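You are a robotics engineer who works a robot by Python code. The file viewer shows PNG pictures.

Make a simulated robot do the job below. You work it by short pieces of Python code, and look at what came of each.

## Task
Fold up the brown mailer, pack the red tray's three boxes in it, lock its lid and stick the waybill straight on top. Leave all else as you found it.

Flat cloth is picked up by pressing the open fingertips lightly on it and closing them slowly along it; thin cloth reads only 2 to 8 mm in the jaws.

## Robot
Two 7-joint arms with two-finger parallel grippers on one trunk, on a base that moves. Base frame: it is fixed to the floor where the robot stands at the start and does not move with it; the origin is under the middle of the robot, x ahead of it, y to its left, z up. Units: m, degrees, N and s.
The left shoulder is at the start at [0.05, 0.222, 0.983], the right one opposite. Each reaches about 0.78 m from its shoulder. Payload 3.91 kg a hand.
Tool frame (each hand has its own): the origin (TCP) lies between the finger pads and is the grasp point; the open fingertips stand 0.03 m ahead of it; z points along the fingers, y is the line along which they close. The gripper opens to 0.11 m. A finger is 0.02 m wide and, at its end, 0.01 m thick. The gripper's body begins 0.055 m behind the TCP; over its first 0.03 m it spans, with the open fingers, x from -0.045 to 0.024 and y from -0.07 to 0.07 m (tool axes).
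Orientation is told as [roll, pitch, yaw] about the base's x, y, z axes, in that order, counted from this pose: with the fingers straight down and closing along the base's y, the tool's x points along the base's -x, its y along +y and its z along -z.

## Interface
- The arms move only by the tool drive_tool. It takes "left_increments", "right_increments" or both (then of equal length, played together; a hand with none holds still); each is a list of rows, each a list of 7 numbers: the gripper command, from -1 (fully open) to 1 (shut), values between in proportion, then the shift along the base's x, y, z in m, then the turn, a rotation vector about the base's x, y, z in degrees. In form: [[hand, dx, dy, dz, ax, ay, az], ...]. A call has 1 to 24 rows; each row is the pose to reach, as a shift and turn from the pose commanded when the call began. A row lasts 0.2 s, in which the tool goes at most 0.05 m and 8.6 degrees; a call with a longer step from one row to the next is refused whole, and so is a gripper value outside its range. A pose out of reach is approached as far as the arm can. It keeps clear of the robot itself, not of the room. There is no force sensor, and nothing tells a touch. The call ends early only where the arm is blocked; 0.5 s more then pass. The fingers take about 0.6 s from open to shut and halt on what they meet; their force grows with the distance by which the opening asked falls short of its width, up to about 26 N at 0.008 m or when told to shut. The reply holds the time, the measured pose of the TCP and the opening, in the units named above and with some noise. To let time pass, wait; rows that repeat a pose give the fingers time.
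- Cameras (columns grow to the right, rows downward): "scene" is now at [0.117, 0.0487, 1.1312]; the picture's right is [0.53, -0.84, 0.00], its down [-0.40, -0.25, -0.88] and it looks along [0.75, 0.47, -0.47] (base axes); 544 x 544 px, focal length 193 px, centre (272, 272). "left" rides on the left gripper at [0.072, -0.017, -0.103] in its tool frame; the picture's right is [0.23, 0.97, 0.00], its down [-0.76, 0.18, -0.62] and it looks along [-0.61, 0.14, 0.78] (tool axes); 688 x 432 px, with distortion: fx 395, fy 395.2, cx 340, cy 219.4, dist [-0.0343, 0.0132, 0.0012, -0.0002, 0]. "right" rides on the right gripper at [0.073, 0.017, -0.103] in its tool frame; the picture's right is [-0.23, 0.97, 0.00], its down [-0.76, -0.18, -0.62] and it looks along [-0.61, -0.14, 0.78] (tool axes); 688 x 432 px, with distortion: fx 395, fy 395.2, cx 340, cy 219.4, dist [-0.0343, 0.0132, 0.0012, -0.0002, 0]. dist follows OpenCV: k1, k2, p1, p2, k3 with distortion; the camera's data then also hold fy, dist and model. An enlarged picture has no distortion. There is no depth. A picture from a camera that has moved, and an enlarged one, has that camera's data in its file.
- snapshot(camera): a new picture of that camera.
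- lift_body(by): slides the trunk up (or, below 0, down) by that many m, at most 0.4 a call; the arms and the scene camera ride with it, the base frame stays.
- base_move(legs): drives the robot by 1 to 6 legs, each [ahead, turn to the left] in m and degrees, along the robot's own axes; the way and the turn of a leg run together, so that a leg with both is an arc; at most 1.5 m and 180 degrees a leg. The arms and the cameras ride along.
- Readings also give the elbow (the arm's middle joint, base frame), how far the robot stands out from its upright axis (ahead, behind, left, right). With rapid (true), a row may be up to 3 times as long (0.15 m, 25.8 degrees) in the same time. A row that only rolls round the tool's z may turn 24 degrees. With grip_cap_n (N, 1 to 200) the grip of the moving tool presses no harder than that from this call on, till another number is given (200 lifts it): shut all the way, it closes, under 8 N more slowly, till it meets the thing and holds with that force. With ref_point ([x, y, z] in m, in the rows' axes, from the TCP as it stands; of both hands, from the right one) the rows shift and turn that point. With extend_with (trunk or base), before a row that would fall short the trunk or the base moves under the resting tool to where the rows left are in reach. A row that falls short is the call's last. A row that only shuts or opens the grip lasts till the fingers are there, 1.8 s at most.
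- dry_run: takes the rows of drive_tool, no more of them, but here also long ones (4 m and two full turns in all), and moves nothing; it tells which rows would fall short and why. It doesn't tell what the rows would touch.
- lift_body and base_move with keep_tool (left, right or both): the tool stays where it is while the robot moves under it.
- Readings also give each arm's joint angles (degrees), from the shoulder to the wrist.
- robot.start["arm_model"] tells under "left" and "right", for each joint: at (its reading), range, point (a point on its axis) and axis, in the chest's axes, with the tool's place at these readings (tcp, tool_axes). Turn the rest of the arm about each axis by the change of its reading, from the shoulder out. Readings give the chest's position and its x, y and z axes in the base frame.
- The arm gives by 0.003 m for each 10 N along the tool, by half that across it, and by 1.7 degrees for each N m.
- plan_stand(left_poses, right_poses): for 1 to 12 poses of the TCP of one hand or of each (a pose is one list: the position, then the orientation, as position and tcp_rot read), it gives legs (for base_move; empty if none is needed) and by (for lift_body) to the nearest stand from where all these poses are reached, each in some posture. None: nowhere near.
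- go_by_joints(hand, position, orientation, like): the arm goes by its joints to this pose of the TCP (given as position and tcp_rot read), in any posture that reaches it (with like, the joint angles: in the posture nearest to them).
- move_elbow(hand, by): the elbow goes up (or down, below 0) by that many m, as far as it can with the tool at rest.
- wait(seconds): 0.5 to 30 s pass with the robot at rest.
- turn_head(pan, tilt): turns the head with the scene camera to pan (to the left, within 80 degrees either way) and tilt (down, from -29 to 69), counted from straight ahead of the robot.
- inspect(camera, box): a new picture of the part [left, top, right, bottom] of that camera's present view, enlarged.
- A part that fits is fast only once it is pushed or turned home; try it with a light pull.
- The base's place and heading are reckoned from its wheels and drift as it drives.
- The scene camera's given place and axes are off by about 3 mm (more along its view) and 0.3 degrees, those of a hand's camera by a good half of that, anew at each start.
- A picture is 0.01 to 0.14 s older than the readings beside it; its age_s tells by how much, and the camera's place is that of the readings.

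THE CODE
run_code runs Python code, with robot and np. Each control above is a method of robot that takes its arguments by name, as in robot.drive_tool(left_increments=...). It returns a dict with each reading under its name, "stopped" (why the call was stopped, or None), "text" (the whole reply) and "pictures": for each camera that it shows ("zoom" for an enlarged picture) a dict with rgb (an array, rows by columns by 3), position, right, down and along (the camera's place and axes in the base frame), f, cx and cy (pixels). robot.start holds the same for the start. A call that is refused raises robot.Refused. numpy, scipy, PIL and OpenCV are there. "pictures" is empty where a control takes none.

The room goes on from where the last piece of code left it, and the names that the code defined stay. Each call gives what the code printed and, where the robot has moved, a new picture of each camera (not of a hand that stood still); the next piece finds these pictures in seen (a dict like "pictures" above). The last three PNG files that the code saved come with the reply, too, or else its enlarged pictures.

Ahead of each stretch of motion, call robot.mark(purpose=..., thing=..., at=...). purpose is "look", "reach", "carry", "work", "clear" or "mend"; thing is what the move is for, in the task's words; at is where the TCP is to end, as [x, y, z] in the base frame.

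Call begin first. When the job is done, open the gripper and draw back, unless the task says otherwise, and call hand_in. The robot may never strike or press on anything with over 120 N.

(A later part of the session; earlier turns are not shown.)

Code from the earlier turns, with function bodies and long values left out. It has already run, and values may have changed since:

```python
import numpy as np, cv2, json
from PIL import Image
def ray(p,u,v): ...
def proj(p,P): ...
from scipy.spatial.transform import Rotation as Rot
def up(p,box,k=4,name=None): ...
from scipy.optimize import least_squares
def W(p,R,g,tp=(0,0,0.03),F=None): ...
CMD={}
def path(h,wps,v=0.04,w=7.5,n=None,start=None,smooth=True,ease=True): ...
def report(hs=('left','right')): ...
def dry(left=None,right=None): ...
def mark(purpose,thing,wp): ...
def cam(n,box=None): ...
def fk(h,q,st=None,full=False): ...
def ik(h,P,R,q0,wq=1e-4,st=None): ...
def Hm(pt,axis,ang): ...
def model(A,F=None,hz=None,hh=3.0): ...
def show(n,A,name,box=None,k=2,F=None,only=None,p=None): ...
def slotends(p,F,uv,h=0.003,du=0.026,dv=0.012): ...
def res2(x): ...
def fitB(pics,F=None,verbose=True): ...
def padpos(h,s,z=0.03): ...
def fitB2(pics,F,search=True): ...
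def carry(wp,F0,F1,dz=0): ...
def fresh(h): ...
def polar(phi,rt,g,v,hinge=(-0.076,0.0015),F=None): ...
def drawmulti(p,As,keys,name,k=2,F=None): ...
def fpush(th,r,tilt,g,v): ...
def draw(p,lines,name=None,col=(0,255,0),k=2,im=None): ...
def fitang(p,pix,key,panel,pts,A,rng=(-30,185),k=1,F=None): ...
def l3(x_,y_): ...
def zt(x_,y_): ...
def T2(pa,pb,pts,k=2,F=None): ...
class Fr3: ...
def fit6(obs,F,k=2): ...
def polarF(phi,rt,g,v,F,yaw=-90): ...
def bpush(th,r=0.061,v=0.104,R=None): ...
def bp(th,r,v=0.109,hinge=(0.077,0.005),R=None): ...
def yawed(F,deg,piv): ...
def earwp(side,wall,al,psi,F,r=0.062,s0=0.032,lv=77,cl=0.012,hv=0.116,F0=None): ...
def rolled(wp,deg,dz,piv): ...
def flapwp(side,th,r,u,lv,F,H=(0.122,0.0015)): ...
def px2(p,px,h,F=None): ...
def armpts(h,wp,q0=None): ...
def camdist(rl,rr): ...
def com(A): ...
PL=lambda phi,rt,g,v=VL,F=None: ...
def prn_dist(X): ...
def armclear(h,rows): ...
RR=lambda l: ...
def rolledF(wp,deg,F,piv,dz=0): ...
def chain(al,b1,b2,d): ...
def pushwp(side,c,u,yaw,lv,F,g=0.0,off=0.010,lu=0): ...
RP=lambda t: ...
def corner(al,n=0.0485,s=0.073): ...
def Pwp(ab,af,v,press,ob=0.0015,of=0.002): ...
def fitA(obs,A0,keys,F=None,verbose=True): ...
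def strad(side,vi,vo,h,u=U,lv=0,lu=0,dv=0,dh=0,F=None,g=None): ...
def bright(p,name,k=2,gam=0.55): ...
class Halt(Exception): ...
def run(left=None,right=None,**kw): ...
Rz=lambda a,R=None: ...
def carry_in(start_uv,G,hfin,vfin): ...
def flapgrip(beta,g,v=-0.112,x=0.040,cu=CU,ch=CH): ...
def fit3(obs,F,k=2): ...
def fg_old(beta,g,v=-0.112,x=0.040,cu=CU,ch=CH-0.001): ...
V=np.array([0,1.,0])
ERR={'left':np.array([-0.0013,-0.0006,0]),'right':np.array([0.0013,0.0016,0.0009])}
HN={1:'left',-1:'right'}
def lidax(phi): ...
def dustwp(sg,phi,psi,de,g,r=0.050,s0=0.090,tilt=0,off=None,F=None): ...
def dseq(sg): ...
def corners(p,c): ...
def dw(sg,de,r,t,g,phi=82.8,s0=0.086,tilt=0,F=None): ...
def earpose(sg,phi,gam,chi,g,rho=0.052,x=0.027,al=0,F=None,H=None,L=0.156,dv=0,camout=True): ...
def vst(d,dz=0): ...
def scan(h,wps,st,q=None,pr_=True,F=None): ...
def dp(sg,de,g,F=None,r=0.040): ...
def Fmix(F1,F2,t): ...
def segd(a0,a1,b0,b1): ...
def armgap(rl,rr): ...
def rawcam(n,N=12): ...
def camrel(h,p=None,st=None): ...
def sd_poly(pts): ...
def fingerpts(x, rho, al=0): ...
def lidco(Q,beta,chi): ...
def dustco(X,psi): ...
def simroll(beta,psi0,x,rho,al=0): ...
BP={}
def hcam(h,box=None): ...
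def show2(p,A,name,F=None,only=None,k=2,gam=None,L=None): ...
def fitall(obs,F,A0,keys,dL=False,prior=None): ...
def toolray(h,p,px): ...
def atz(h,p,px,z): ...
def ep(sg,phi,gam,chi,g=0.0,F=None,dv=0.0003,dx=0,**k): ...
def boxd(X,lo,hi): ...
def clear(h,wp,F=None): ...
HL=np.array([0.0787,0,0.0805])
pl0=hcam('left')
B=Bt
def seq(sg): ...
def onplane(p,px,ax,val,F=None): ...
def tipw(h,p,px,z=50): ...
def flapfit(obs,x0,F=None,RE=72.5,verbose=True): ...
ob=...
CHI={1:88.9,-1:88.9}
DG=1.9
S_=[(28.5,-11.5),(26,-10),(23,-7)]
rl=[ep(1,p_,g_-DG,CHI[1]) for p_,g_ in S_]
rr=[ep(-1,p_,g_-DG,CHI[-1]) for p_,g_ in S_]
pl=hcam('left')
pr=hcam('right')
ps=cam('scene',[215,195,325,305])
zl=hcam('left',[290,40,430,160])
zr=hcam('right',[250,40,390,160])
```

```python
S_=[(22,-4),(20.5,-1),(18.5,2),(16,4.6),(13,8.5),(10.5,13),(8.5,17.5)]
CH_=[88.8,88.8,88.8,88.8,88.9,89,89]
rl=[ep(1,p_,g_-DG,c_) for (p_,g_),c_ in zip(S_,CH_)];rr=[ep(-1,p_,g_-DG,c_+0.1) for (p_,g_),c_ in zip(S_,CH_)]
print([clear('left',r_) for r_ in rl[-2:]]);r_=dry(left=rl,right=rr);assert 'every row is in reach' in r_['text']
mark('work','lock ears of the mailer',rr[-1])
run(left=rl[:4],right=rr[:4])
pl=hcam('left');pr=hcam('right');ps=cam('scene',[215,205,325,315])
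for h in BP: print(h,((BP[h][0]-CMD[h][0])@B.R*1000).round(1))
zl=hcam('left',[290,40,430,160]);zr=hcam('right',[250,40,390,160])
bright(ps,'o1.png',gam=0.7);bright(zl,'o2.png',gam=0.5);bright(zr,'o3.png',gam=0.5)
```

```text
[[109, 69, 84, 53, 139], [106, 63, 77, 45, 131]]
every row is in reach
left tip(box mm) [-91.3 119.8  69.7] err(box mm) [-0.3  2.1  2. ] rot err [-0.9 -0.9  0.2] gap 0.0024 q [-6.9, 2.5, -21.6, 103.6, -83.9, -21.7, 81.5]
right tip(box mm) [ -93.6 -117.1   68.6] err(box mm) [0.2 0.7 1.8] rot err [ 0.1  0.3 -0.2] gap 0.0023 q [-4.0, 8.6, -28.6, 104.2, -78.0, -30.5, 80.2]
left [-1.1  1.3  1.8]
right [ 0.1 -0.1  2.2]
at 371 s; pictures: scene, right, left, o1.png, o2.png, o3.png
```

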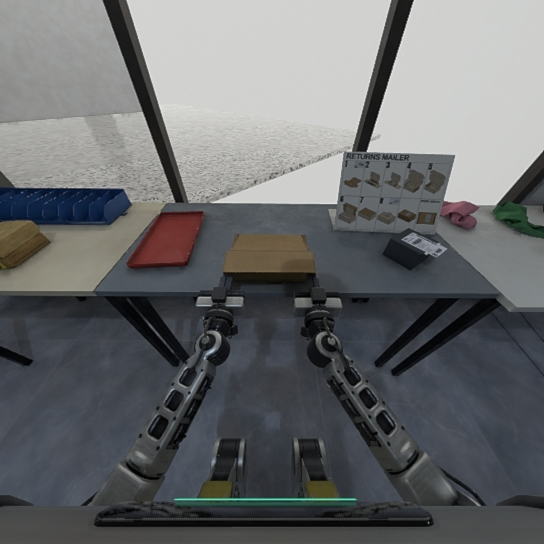

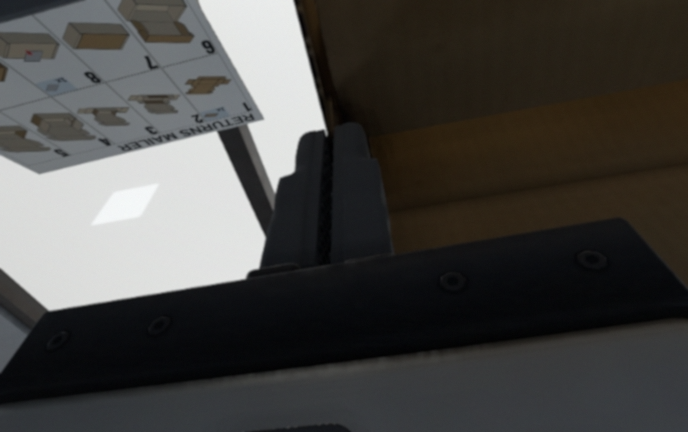

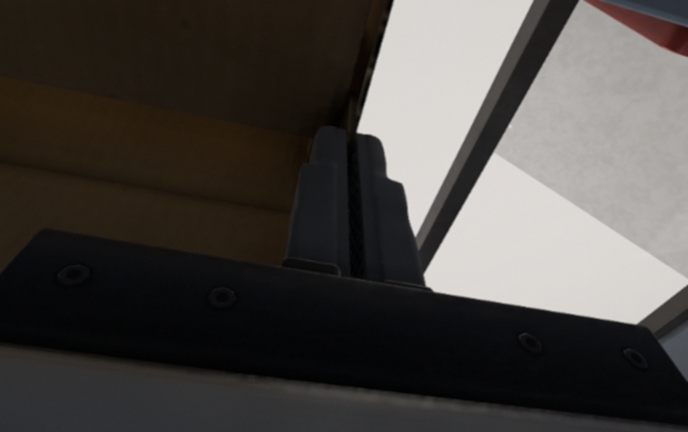

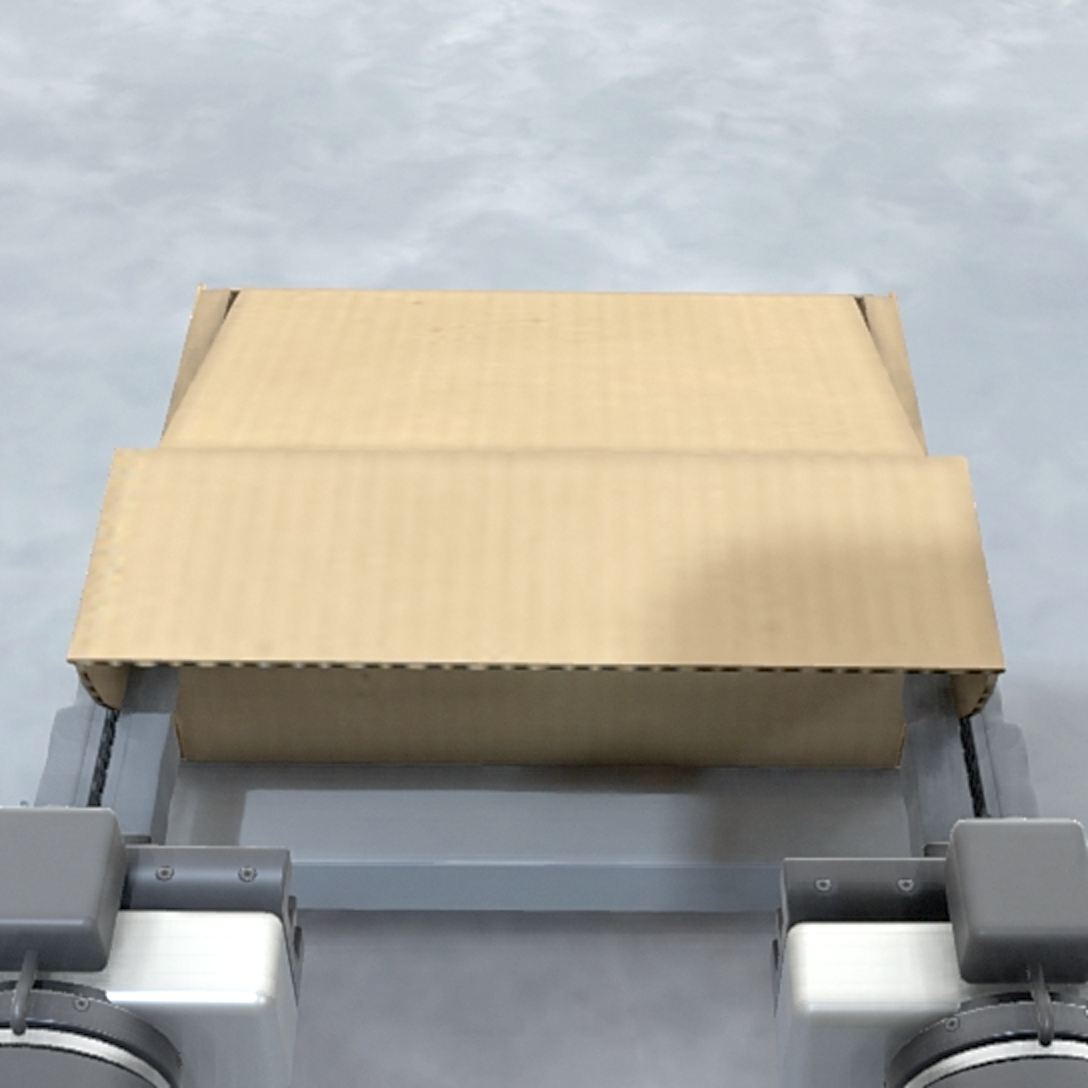

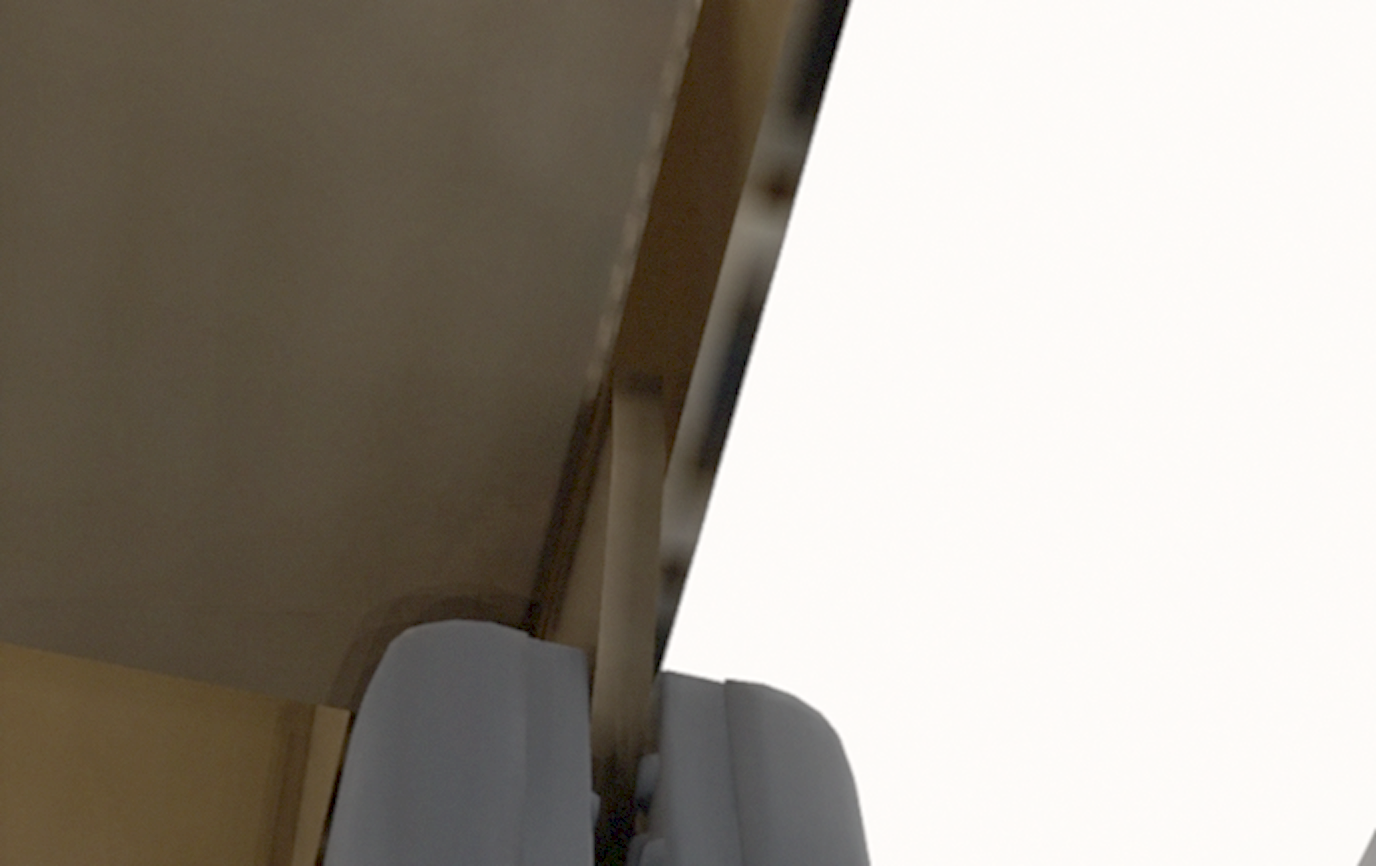

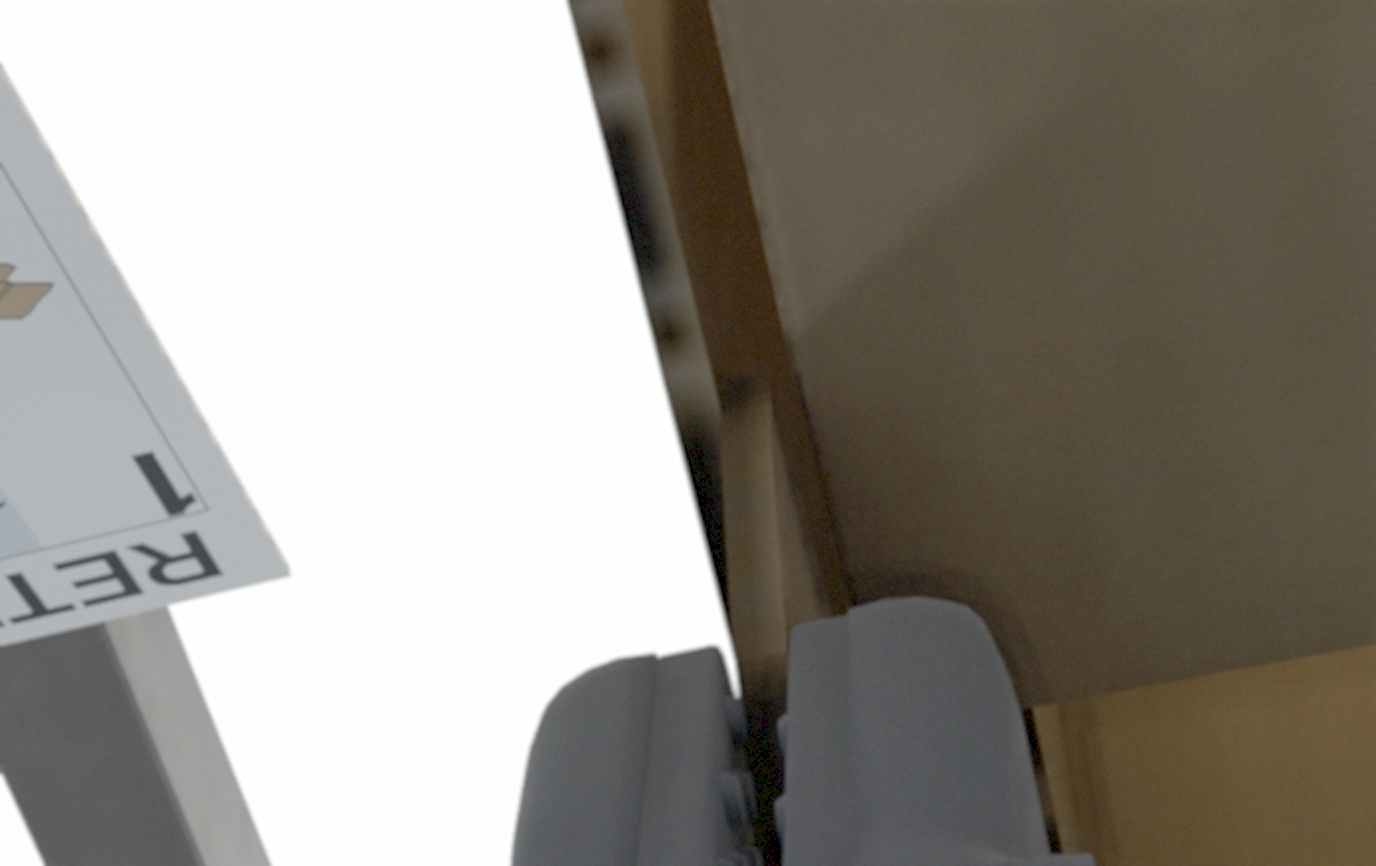

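```python
ERR['left']=np.array([-0.0018,0.0008,0.0018]);ERR['right']=np.array([-0.0002,-0.0006,0.002])
rl=[ep(1,p_,g_-DG,88.8) for p_,g_ in S_[4:]];rr=[ep(-1,p_,g_-DG,89.1) for p_,g_ in S_[4:]]
mark('work','lock ears of the mailer',rr[-1])
run(left=rl,right=rr)
pl=hcam('left');pr=hcam('right');ps=cam('scene',[215,205,325,315])
for h in BP: print(h,((BP[h][0]-CMD[h][0])@B.R*1000).round(1))
zl=hcam('left',[270,20,450,180]);zr=hcam('right',[230,20,410,180])
bright(ps,'o1.png',gam=0.9);bright(zl,'o2.png',gam=0.5);bright(zr,'o3.png',gam=0.5)
```

```text
left tip(box mm) [-82.9 118.7  44.2] err(box mm) [0.  1.  0.7] rot err [-0.8 -0.7 -0. ] gap 0.0023 q [2.4, 11.0, -34.1, 84.7, -118.0, -41.0, 126.1]
right tip(box mm) [ -85.  -119.3   42.7] err(box mm) [ 0.2 -1.6  0.7] rot err [ 0.2  0.2 -0.2] gap 0.0023 q [3.8, 13.2, -38.4, 85.4, -111.1, -44.1, 121.3]
left [-0.6  0.3  0.7]
right [-0.2 -1.2  0.9]
at 372 s; pictures: scene, right, left, o1.png, o2.png, o3.png
```

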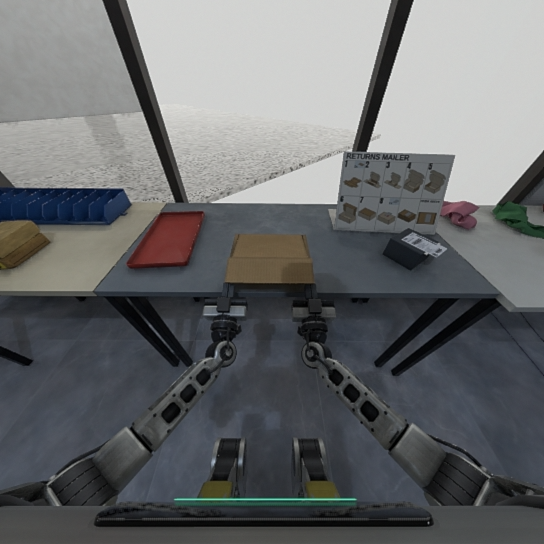

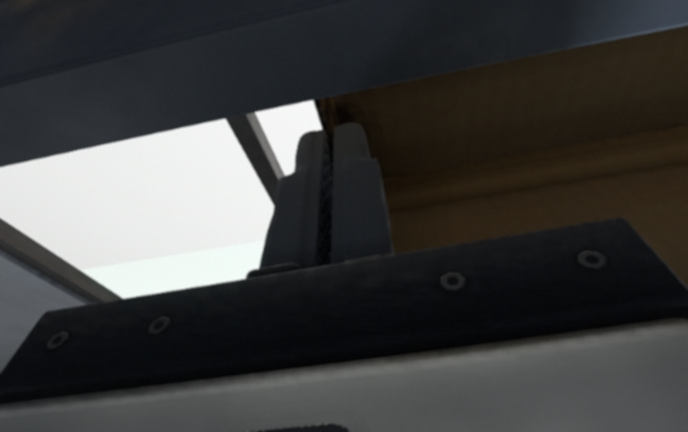

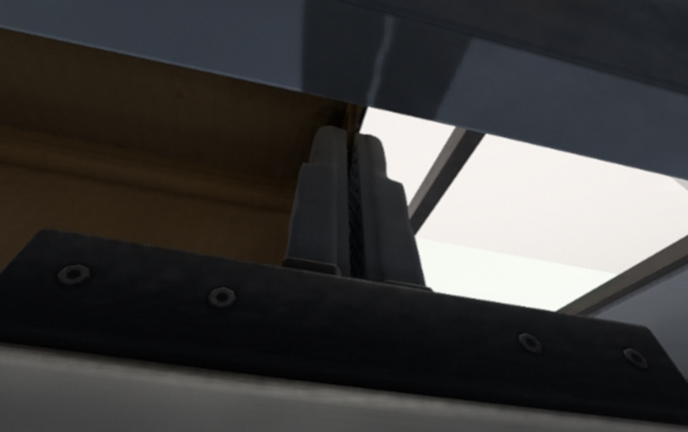

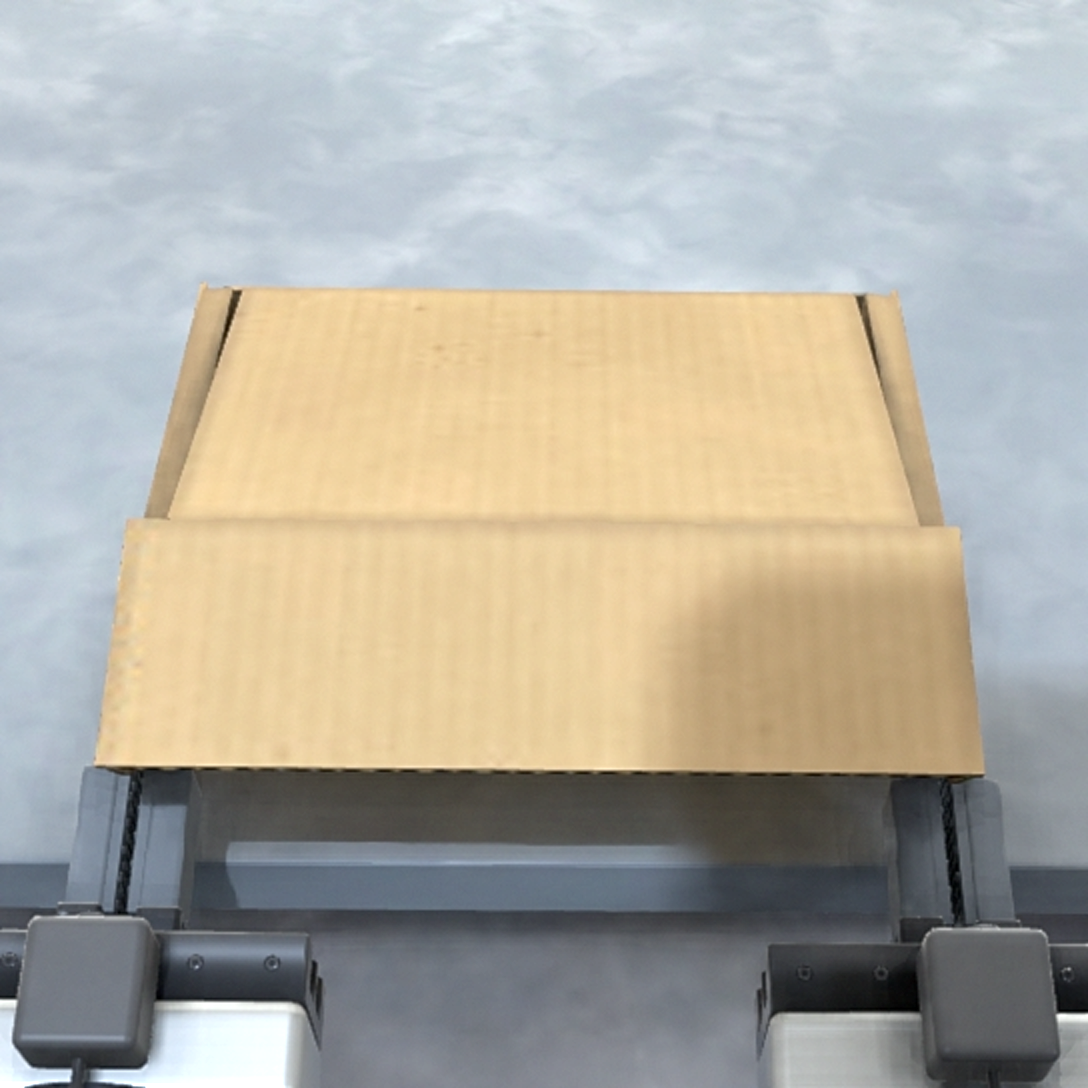

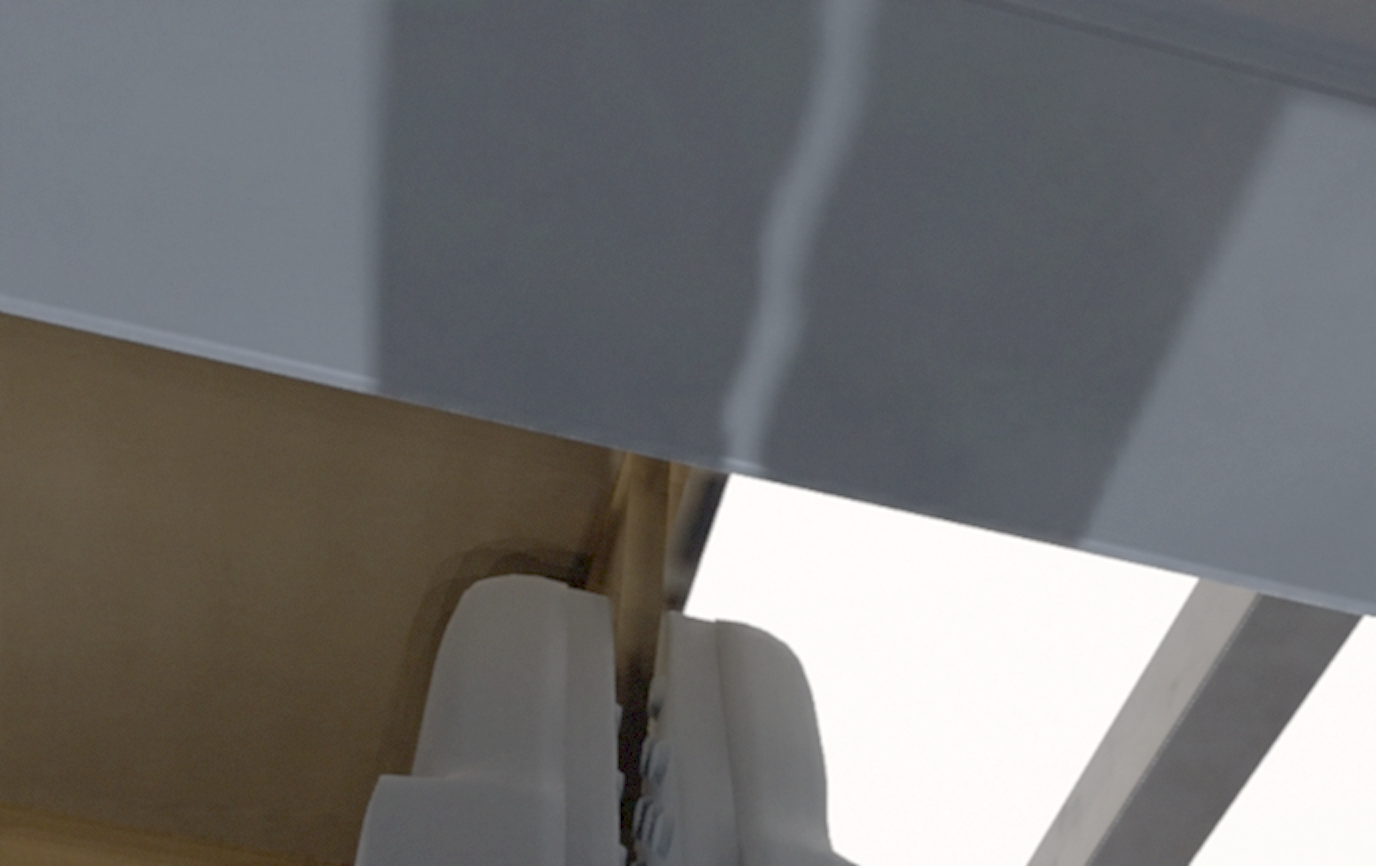

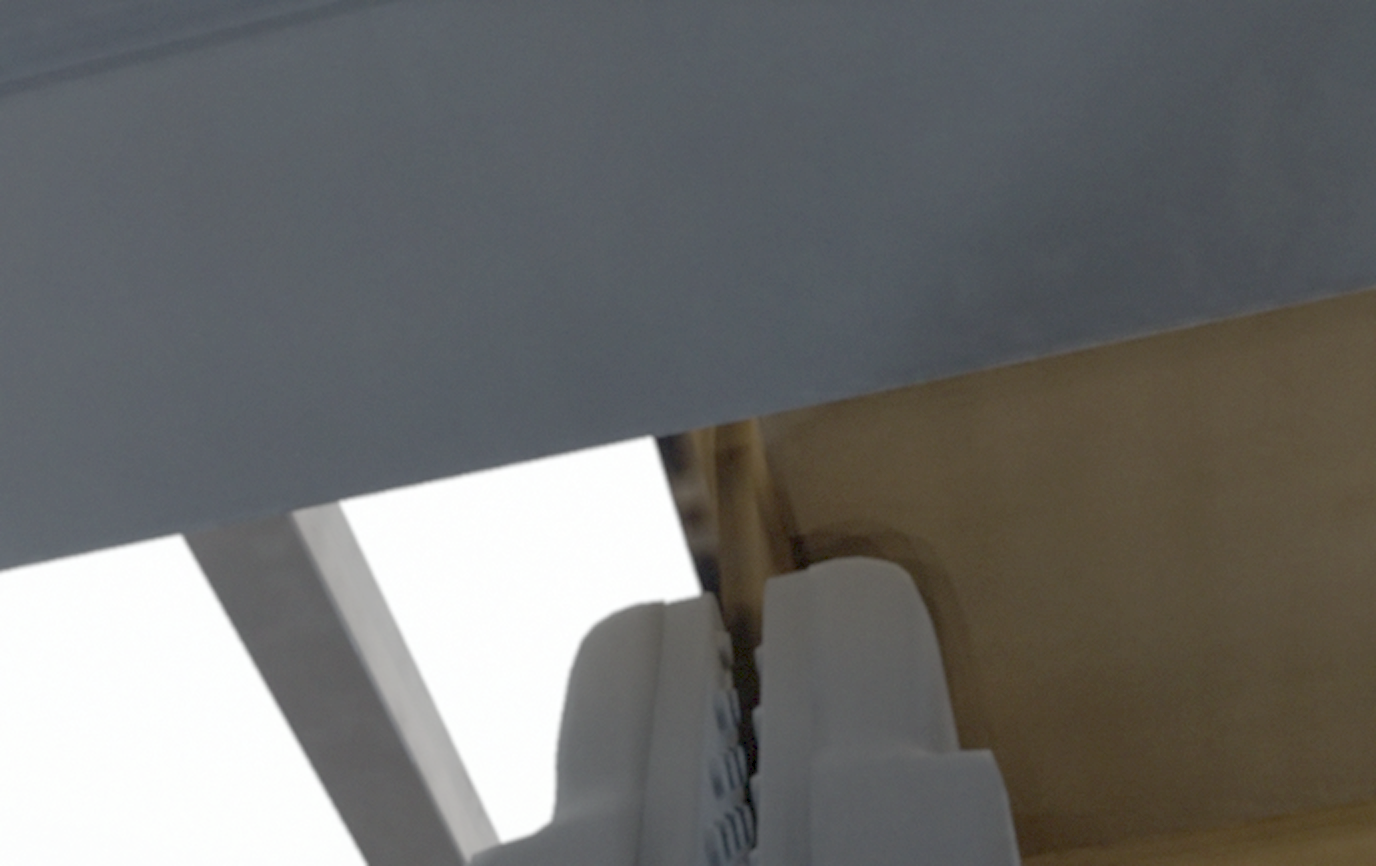

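```python
def hp(sg,tip,gam,g,F=None,yaw=0):
    """camera-down hand pointing +u, pitched up by gam; tip centre in mm"""
    F=F or B;a=np.radians(gam);z=np.array([np.cos(a),0,np.sin(a)]);x=np.array([np.sin(a),0,-np.cos(a)])
    R=F.R@Rot.from_euler('z',yaw,degrees=True).as_matrix()@np.stack([x,np.cross(z,x),z],1)
    return W(np.array(tip)/1000-ERR[HN[sg]],R,g,F=F)
ERR['left']=np.array([-0.0006,0.0003,0.0007]);ERR['right']=np.array([0.0,-0.0005,0.0008])
P0,R0_,_=CMD['left'];z0=R0_[:,2]
a=[(P0,R0_,0.014),(P0-z0*0.002,R0_,0.014),(P0-z0*0.022,R0_,0.014),(P0-z0*0.050,R0_,0.014)]
wl=hp(1,(-50,60,112.5),-35,0.0)
rl=a+path('left',[hp(1,(-166,116,34),8,0.012),hp(1,(-172,104,80),-7,0.006),hp(1,(-150,88,118),-20,0.0),hp(1,(-90,68,126),-31,0.0),wl],start=a[-1],v=0.032,w=7)
print(len(rl));print([(B.l(r_[0]+r_[1][:,2]*0.03)*1000).round(0).astype(int).tolist() for r_ in rl]);print([min(clear('left',r_)) for r_ in rl]);armgap(rl,[CMD['right']])
r_=dry(left=rl);assert 'every row is in reach' in r_['text']
mark('reach','lid of the mailer',wl)
run(left=rl)
pl=hcam('left');ps=cam('scene',[210,200,330,320]);zr=hcam('right',[230,20,410,180])
bright(ps,'o1.png',gam=0.9);bright(pl,'o2.png',gam=0.7);bright(zr,'o3.png',gam=0.5)
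```

```text
13
[[-83, 118, 43], [-85, 118, 43], [-104, 118, 37], [-131, 118, 30], [-163, 116, 32], [-169, 113, 45], [-171, 107, 70], [-169, 100, 92], [-155, 91, 113], [-136, 82, 121], [-106, 72, 125], [-77, 65, 123], [-49, 60, 112]]
[45, 47, 66, 93, 130, 141, 154, 167, 166, 151, 128, 105, 78]
[235, 235, 235, 235, 234, 235, 238, 244, 249, 247, 242, 239, 235] [ 23.  -4. -28. 106. -18. -79.  26.] [   4.   13.  -39.   85. -112.  -44.  122.]
every row is in reach
left tip(box mm) [-48.8  57.2 110.8] err(box mm) [ 0.4 -2.7 -1.3] rot err [-0.1 -0.7  0.6] gap 0.0 q [22.5, -4.4, -28.9, 106.0, -19.3, -78.5, 27.1]
right tip(box mm) [ -84.  -117.3   42.2] err(box mm) [1.2 0.1 0.2] rot err [0.2 0.1 0.3] gap 0.0023 q [4.0, 13.3, -38.7, 85.0, -111.6, -44.3, 122.0]
at 376 s; pictures: scene, left, o1.png, o2.png, o3.png
```

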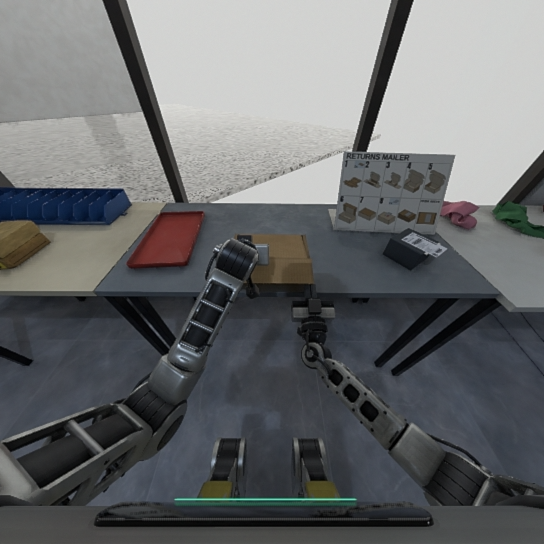

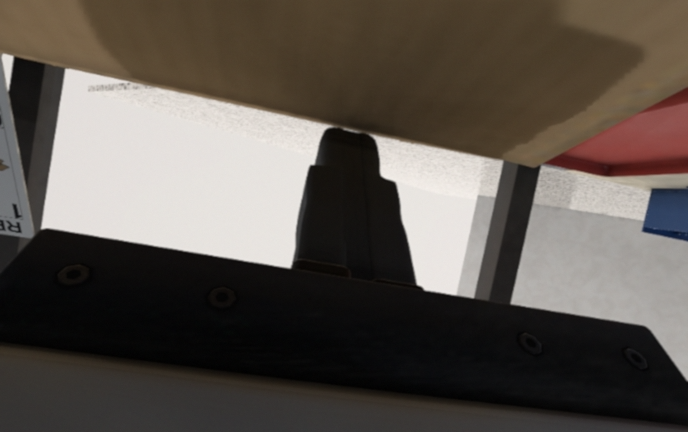

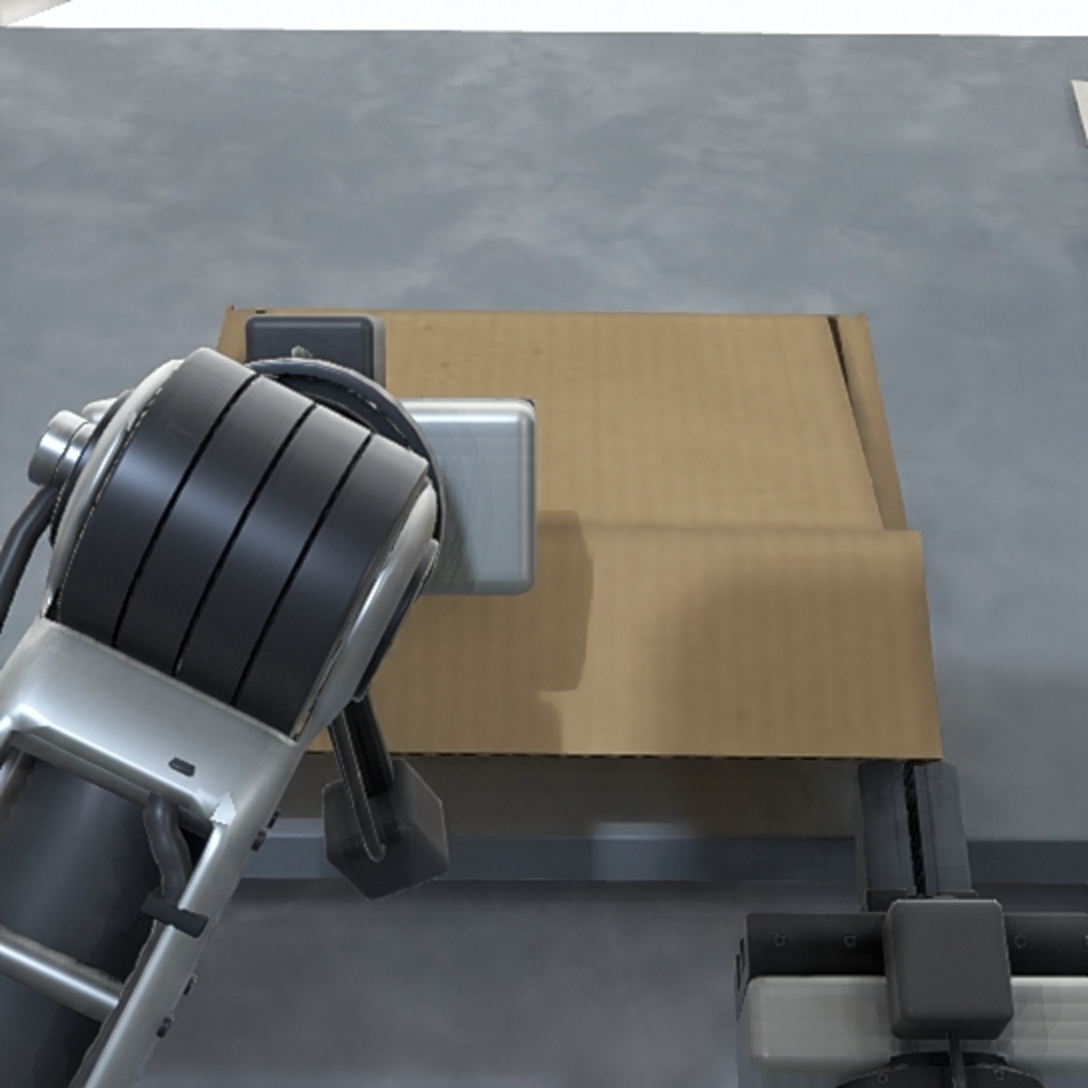

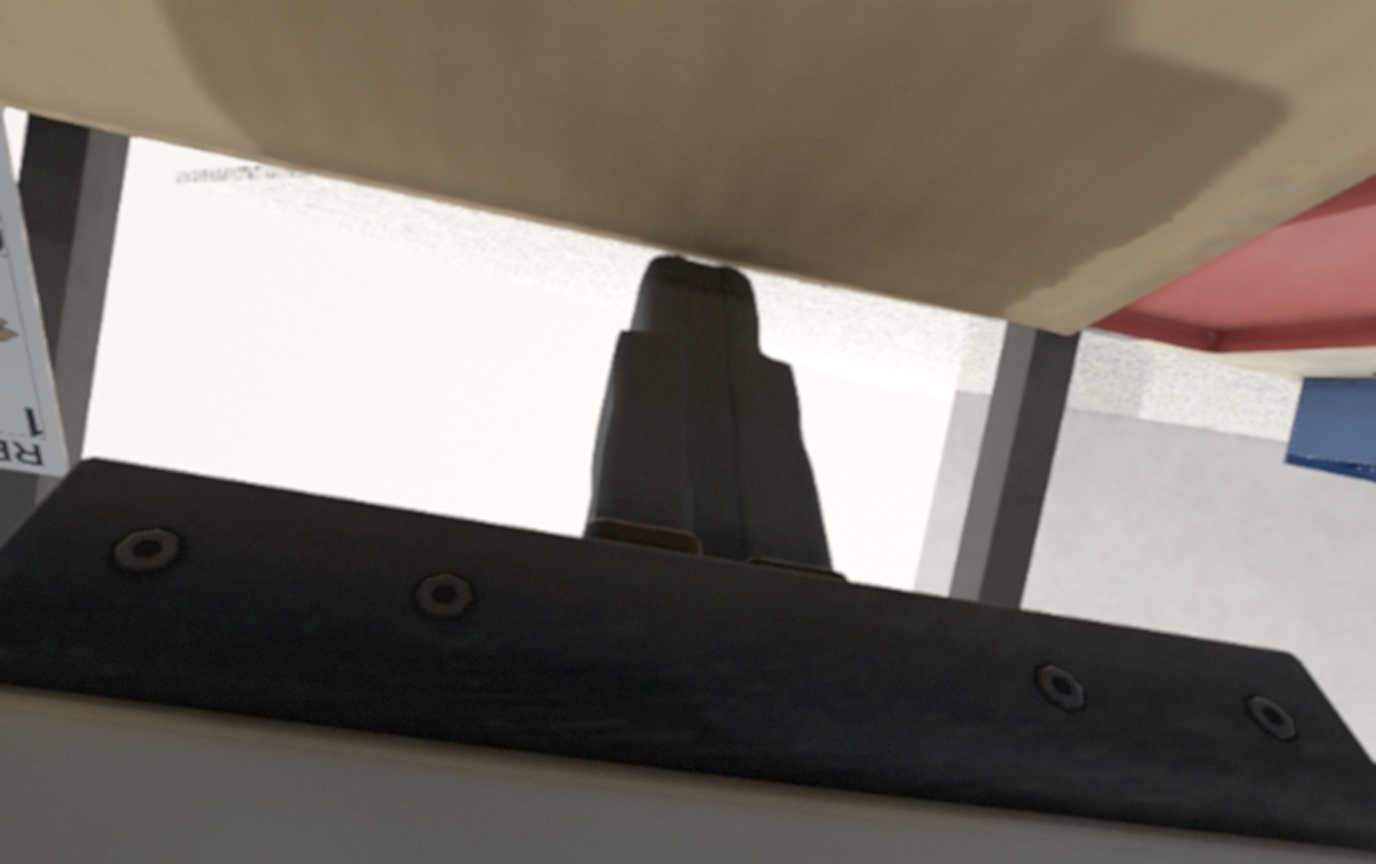

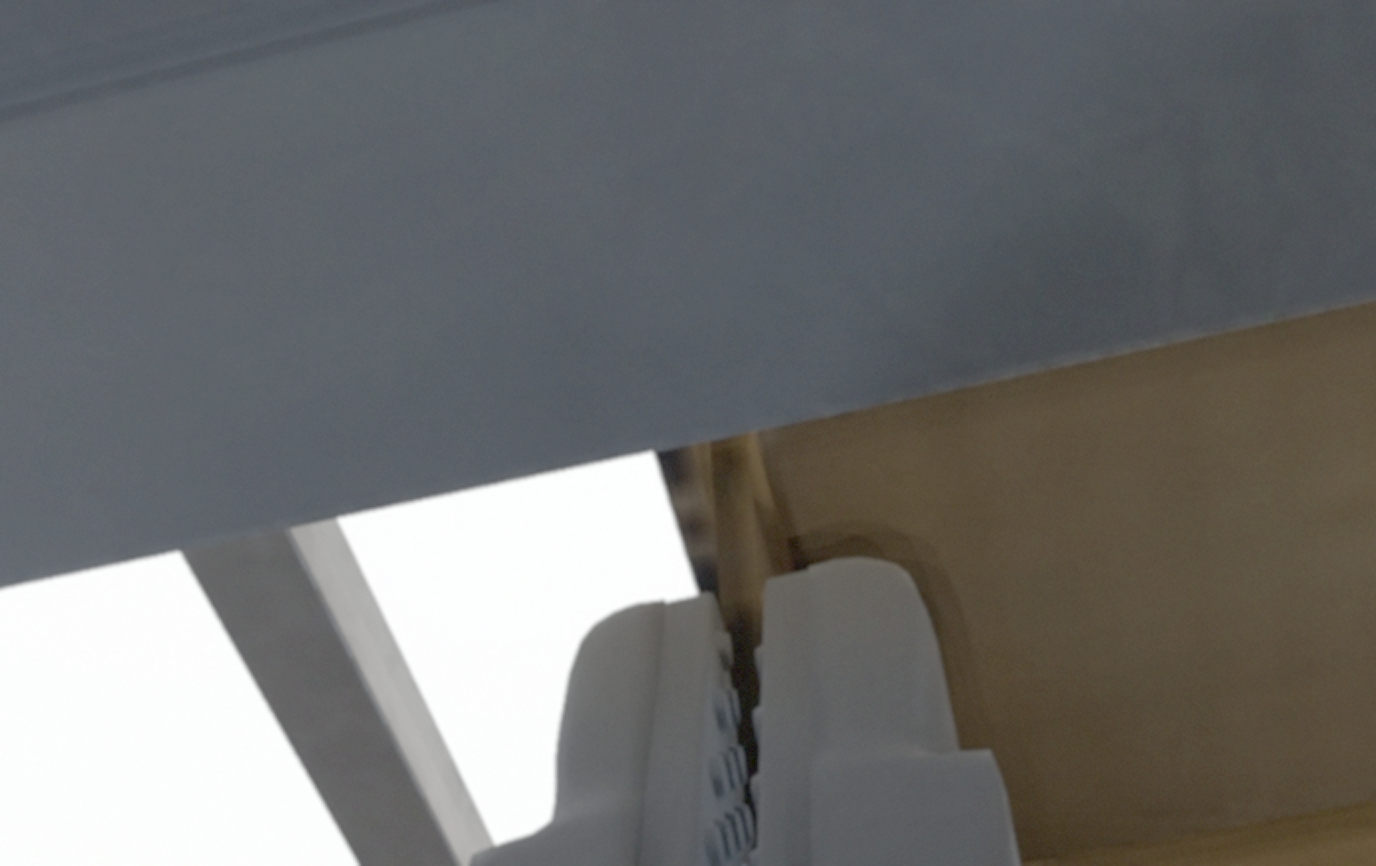

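```python
ERR['left']=np.array([0.0,-0.001,-0.0003])
P0,R0_,_=CMD['right'];z0=R0_[:,2]
a=[(P0,R0_,0.014),(P0-z0*0.002,R0_,0.014),(P0-z0*0.024,R0_,0.014),(P0-z0*0.054,R0_,0.014)]
wr=hp(-1,(-166,-62,26),0,0.0)
rr=a+path('right',[hp(-1,(-165,-114,25),10,0.010),wr],start=a[-1],v=0.022,w=6)
rl=[CMD['left']]*4+[hp(1,(-50.3,60,h_),-35,0) for h_ in(107,101,95,89.5)]
print(len(rr));armgap(rl,rr)
r_=dry(left=rl,right=rr);assert 'every row is in reach' in r_['text']
mark('work','lid of the mailer',rl[-1])
run(left=rl,right=rr)
pl=hcam('left');pr=hcam('right');ps=cam('scene',[210,200,330,320])
for h in BP: print(h,((BP[h][0]-CMD[h][0])@B.R*1000).round(1))
bright(ps,'o1.png',gam=0.9);bright(pl,'o2.png',gam=0.7);bright(pr,'o3.png',gam=0.6)
```

```text
8
[235, 235, 244, 259, 265, 255, 235, 210] [ 21.  -3. -29. 105. -19. -76.  27.] [-13.   5. -37. 102. -95. -38.  91.]
every row is in reach
left tip(box mm) [-51.1  60.6  92.1] err(box mm) [-1.  -0.6  1.9] rot err [-0.1 -0.9  0.6] gap 0.0 q [20.2, -3.3, -29.2, 105.0, -19.9, -75.0, 28.4]
right tip(box mm) [-166.5  -59.5   24.9] err(box mm) [-0.5  2.  -0.1] rot err [ 0.2  0.3 -0.1] gap 0.0001 q [-4.0, 13.8, -50.0, 102.4, -84.4, -51.4, 90.9]
left [-1.3 -0.9  1.8]
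right [-0.8  2.2 -0.1]
at 379 s; pictures: scene, right, left, o1.png, o2.png, o3.png
```

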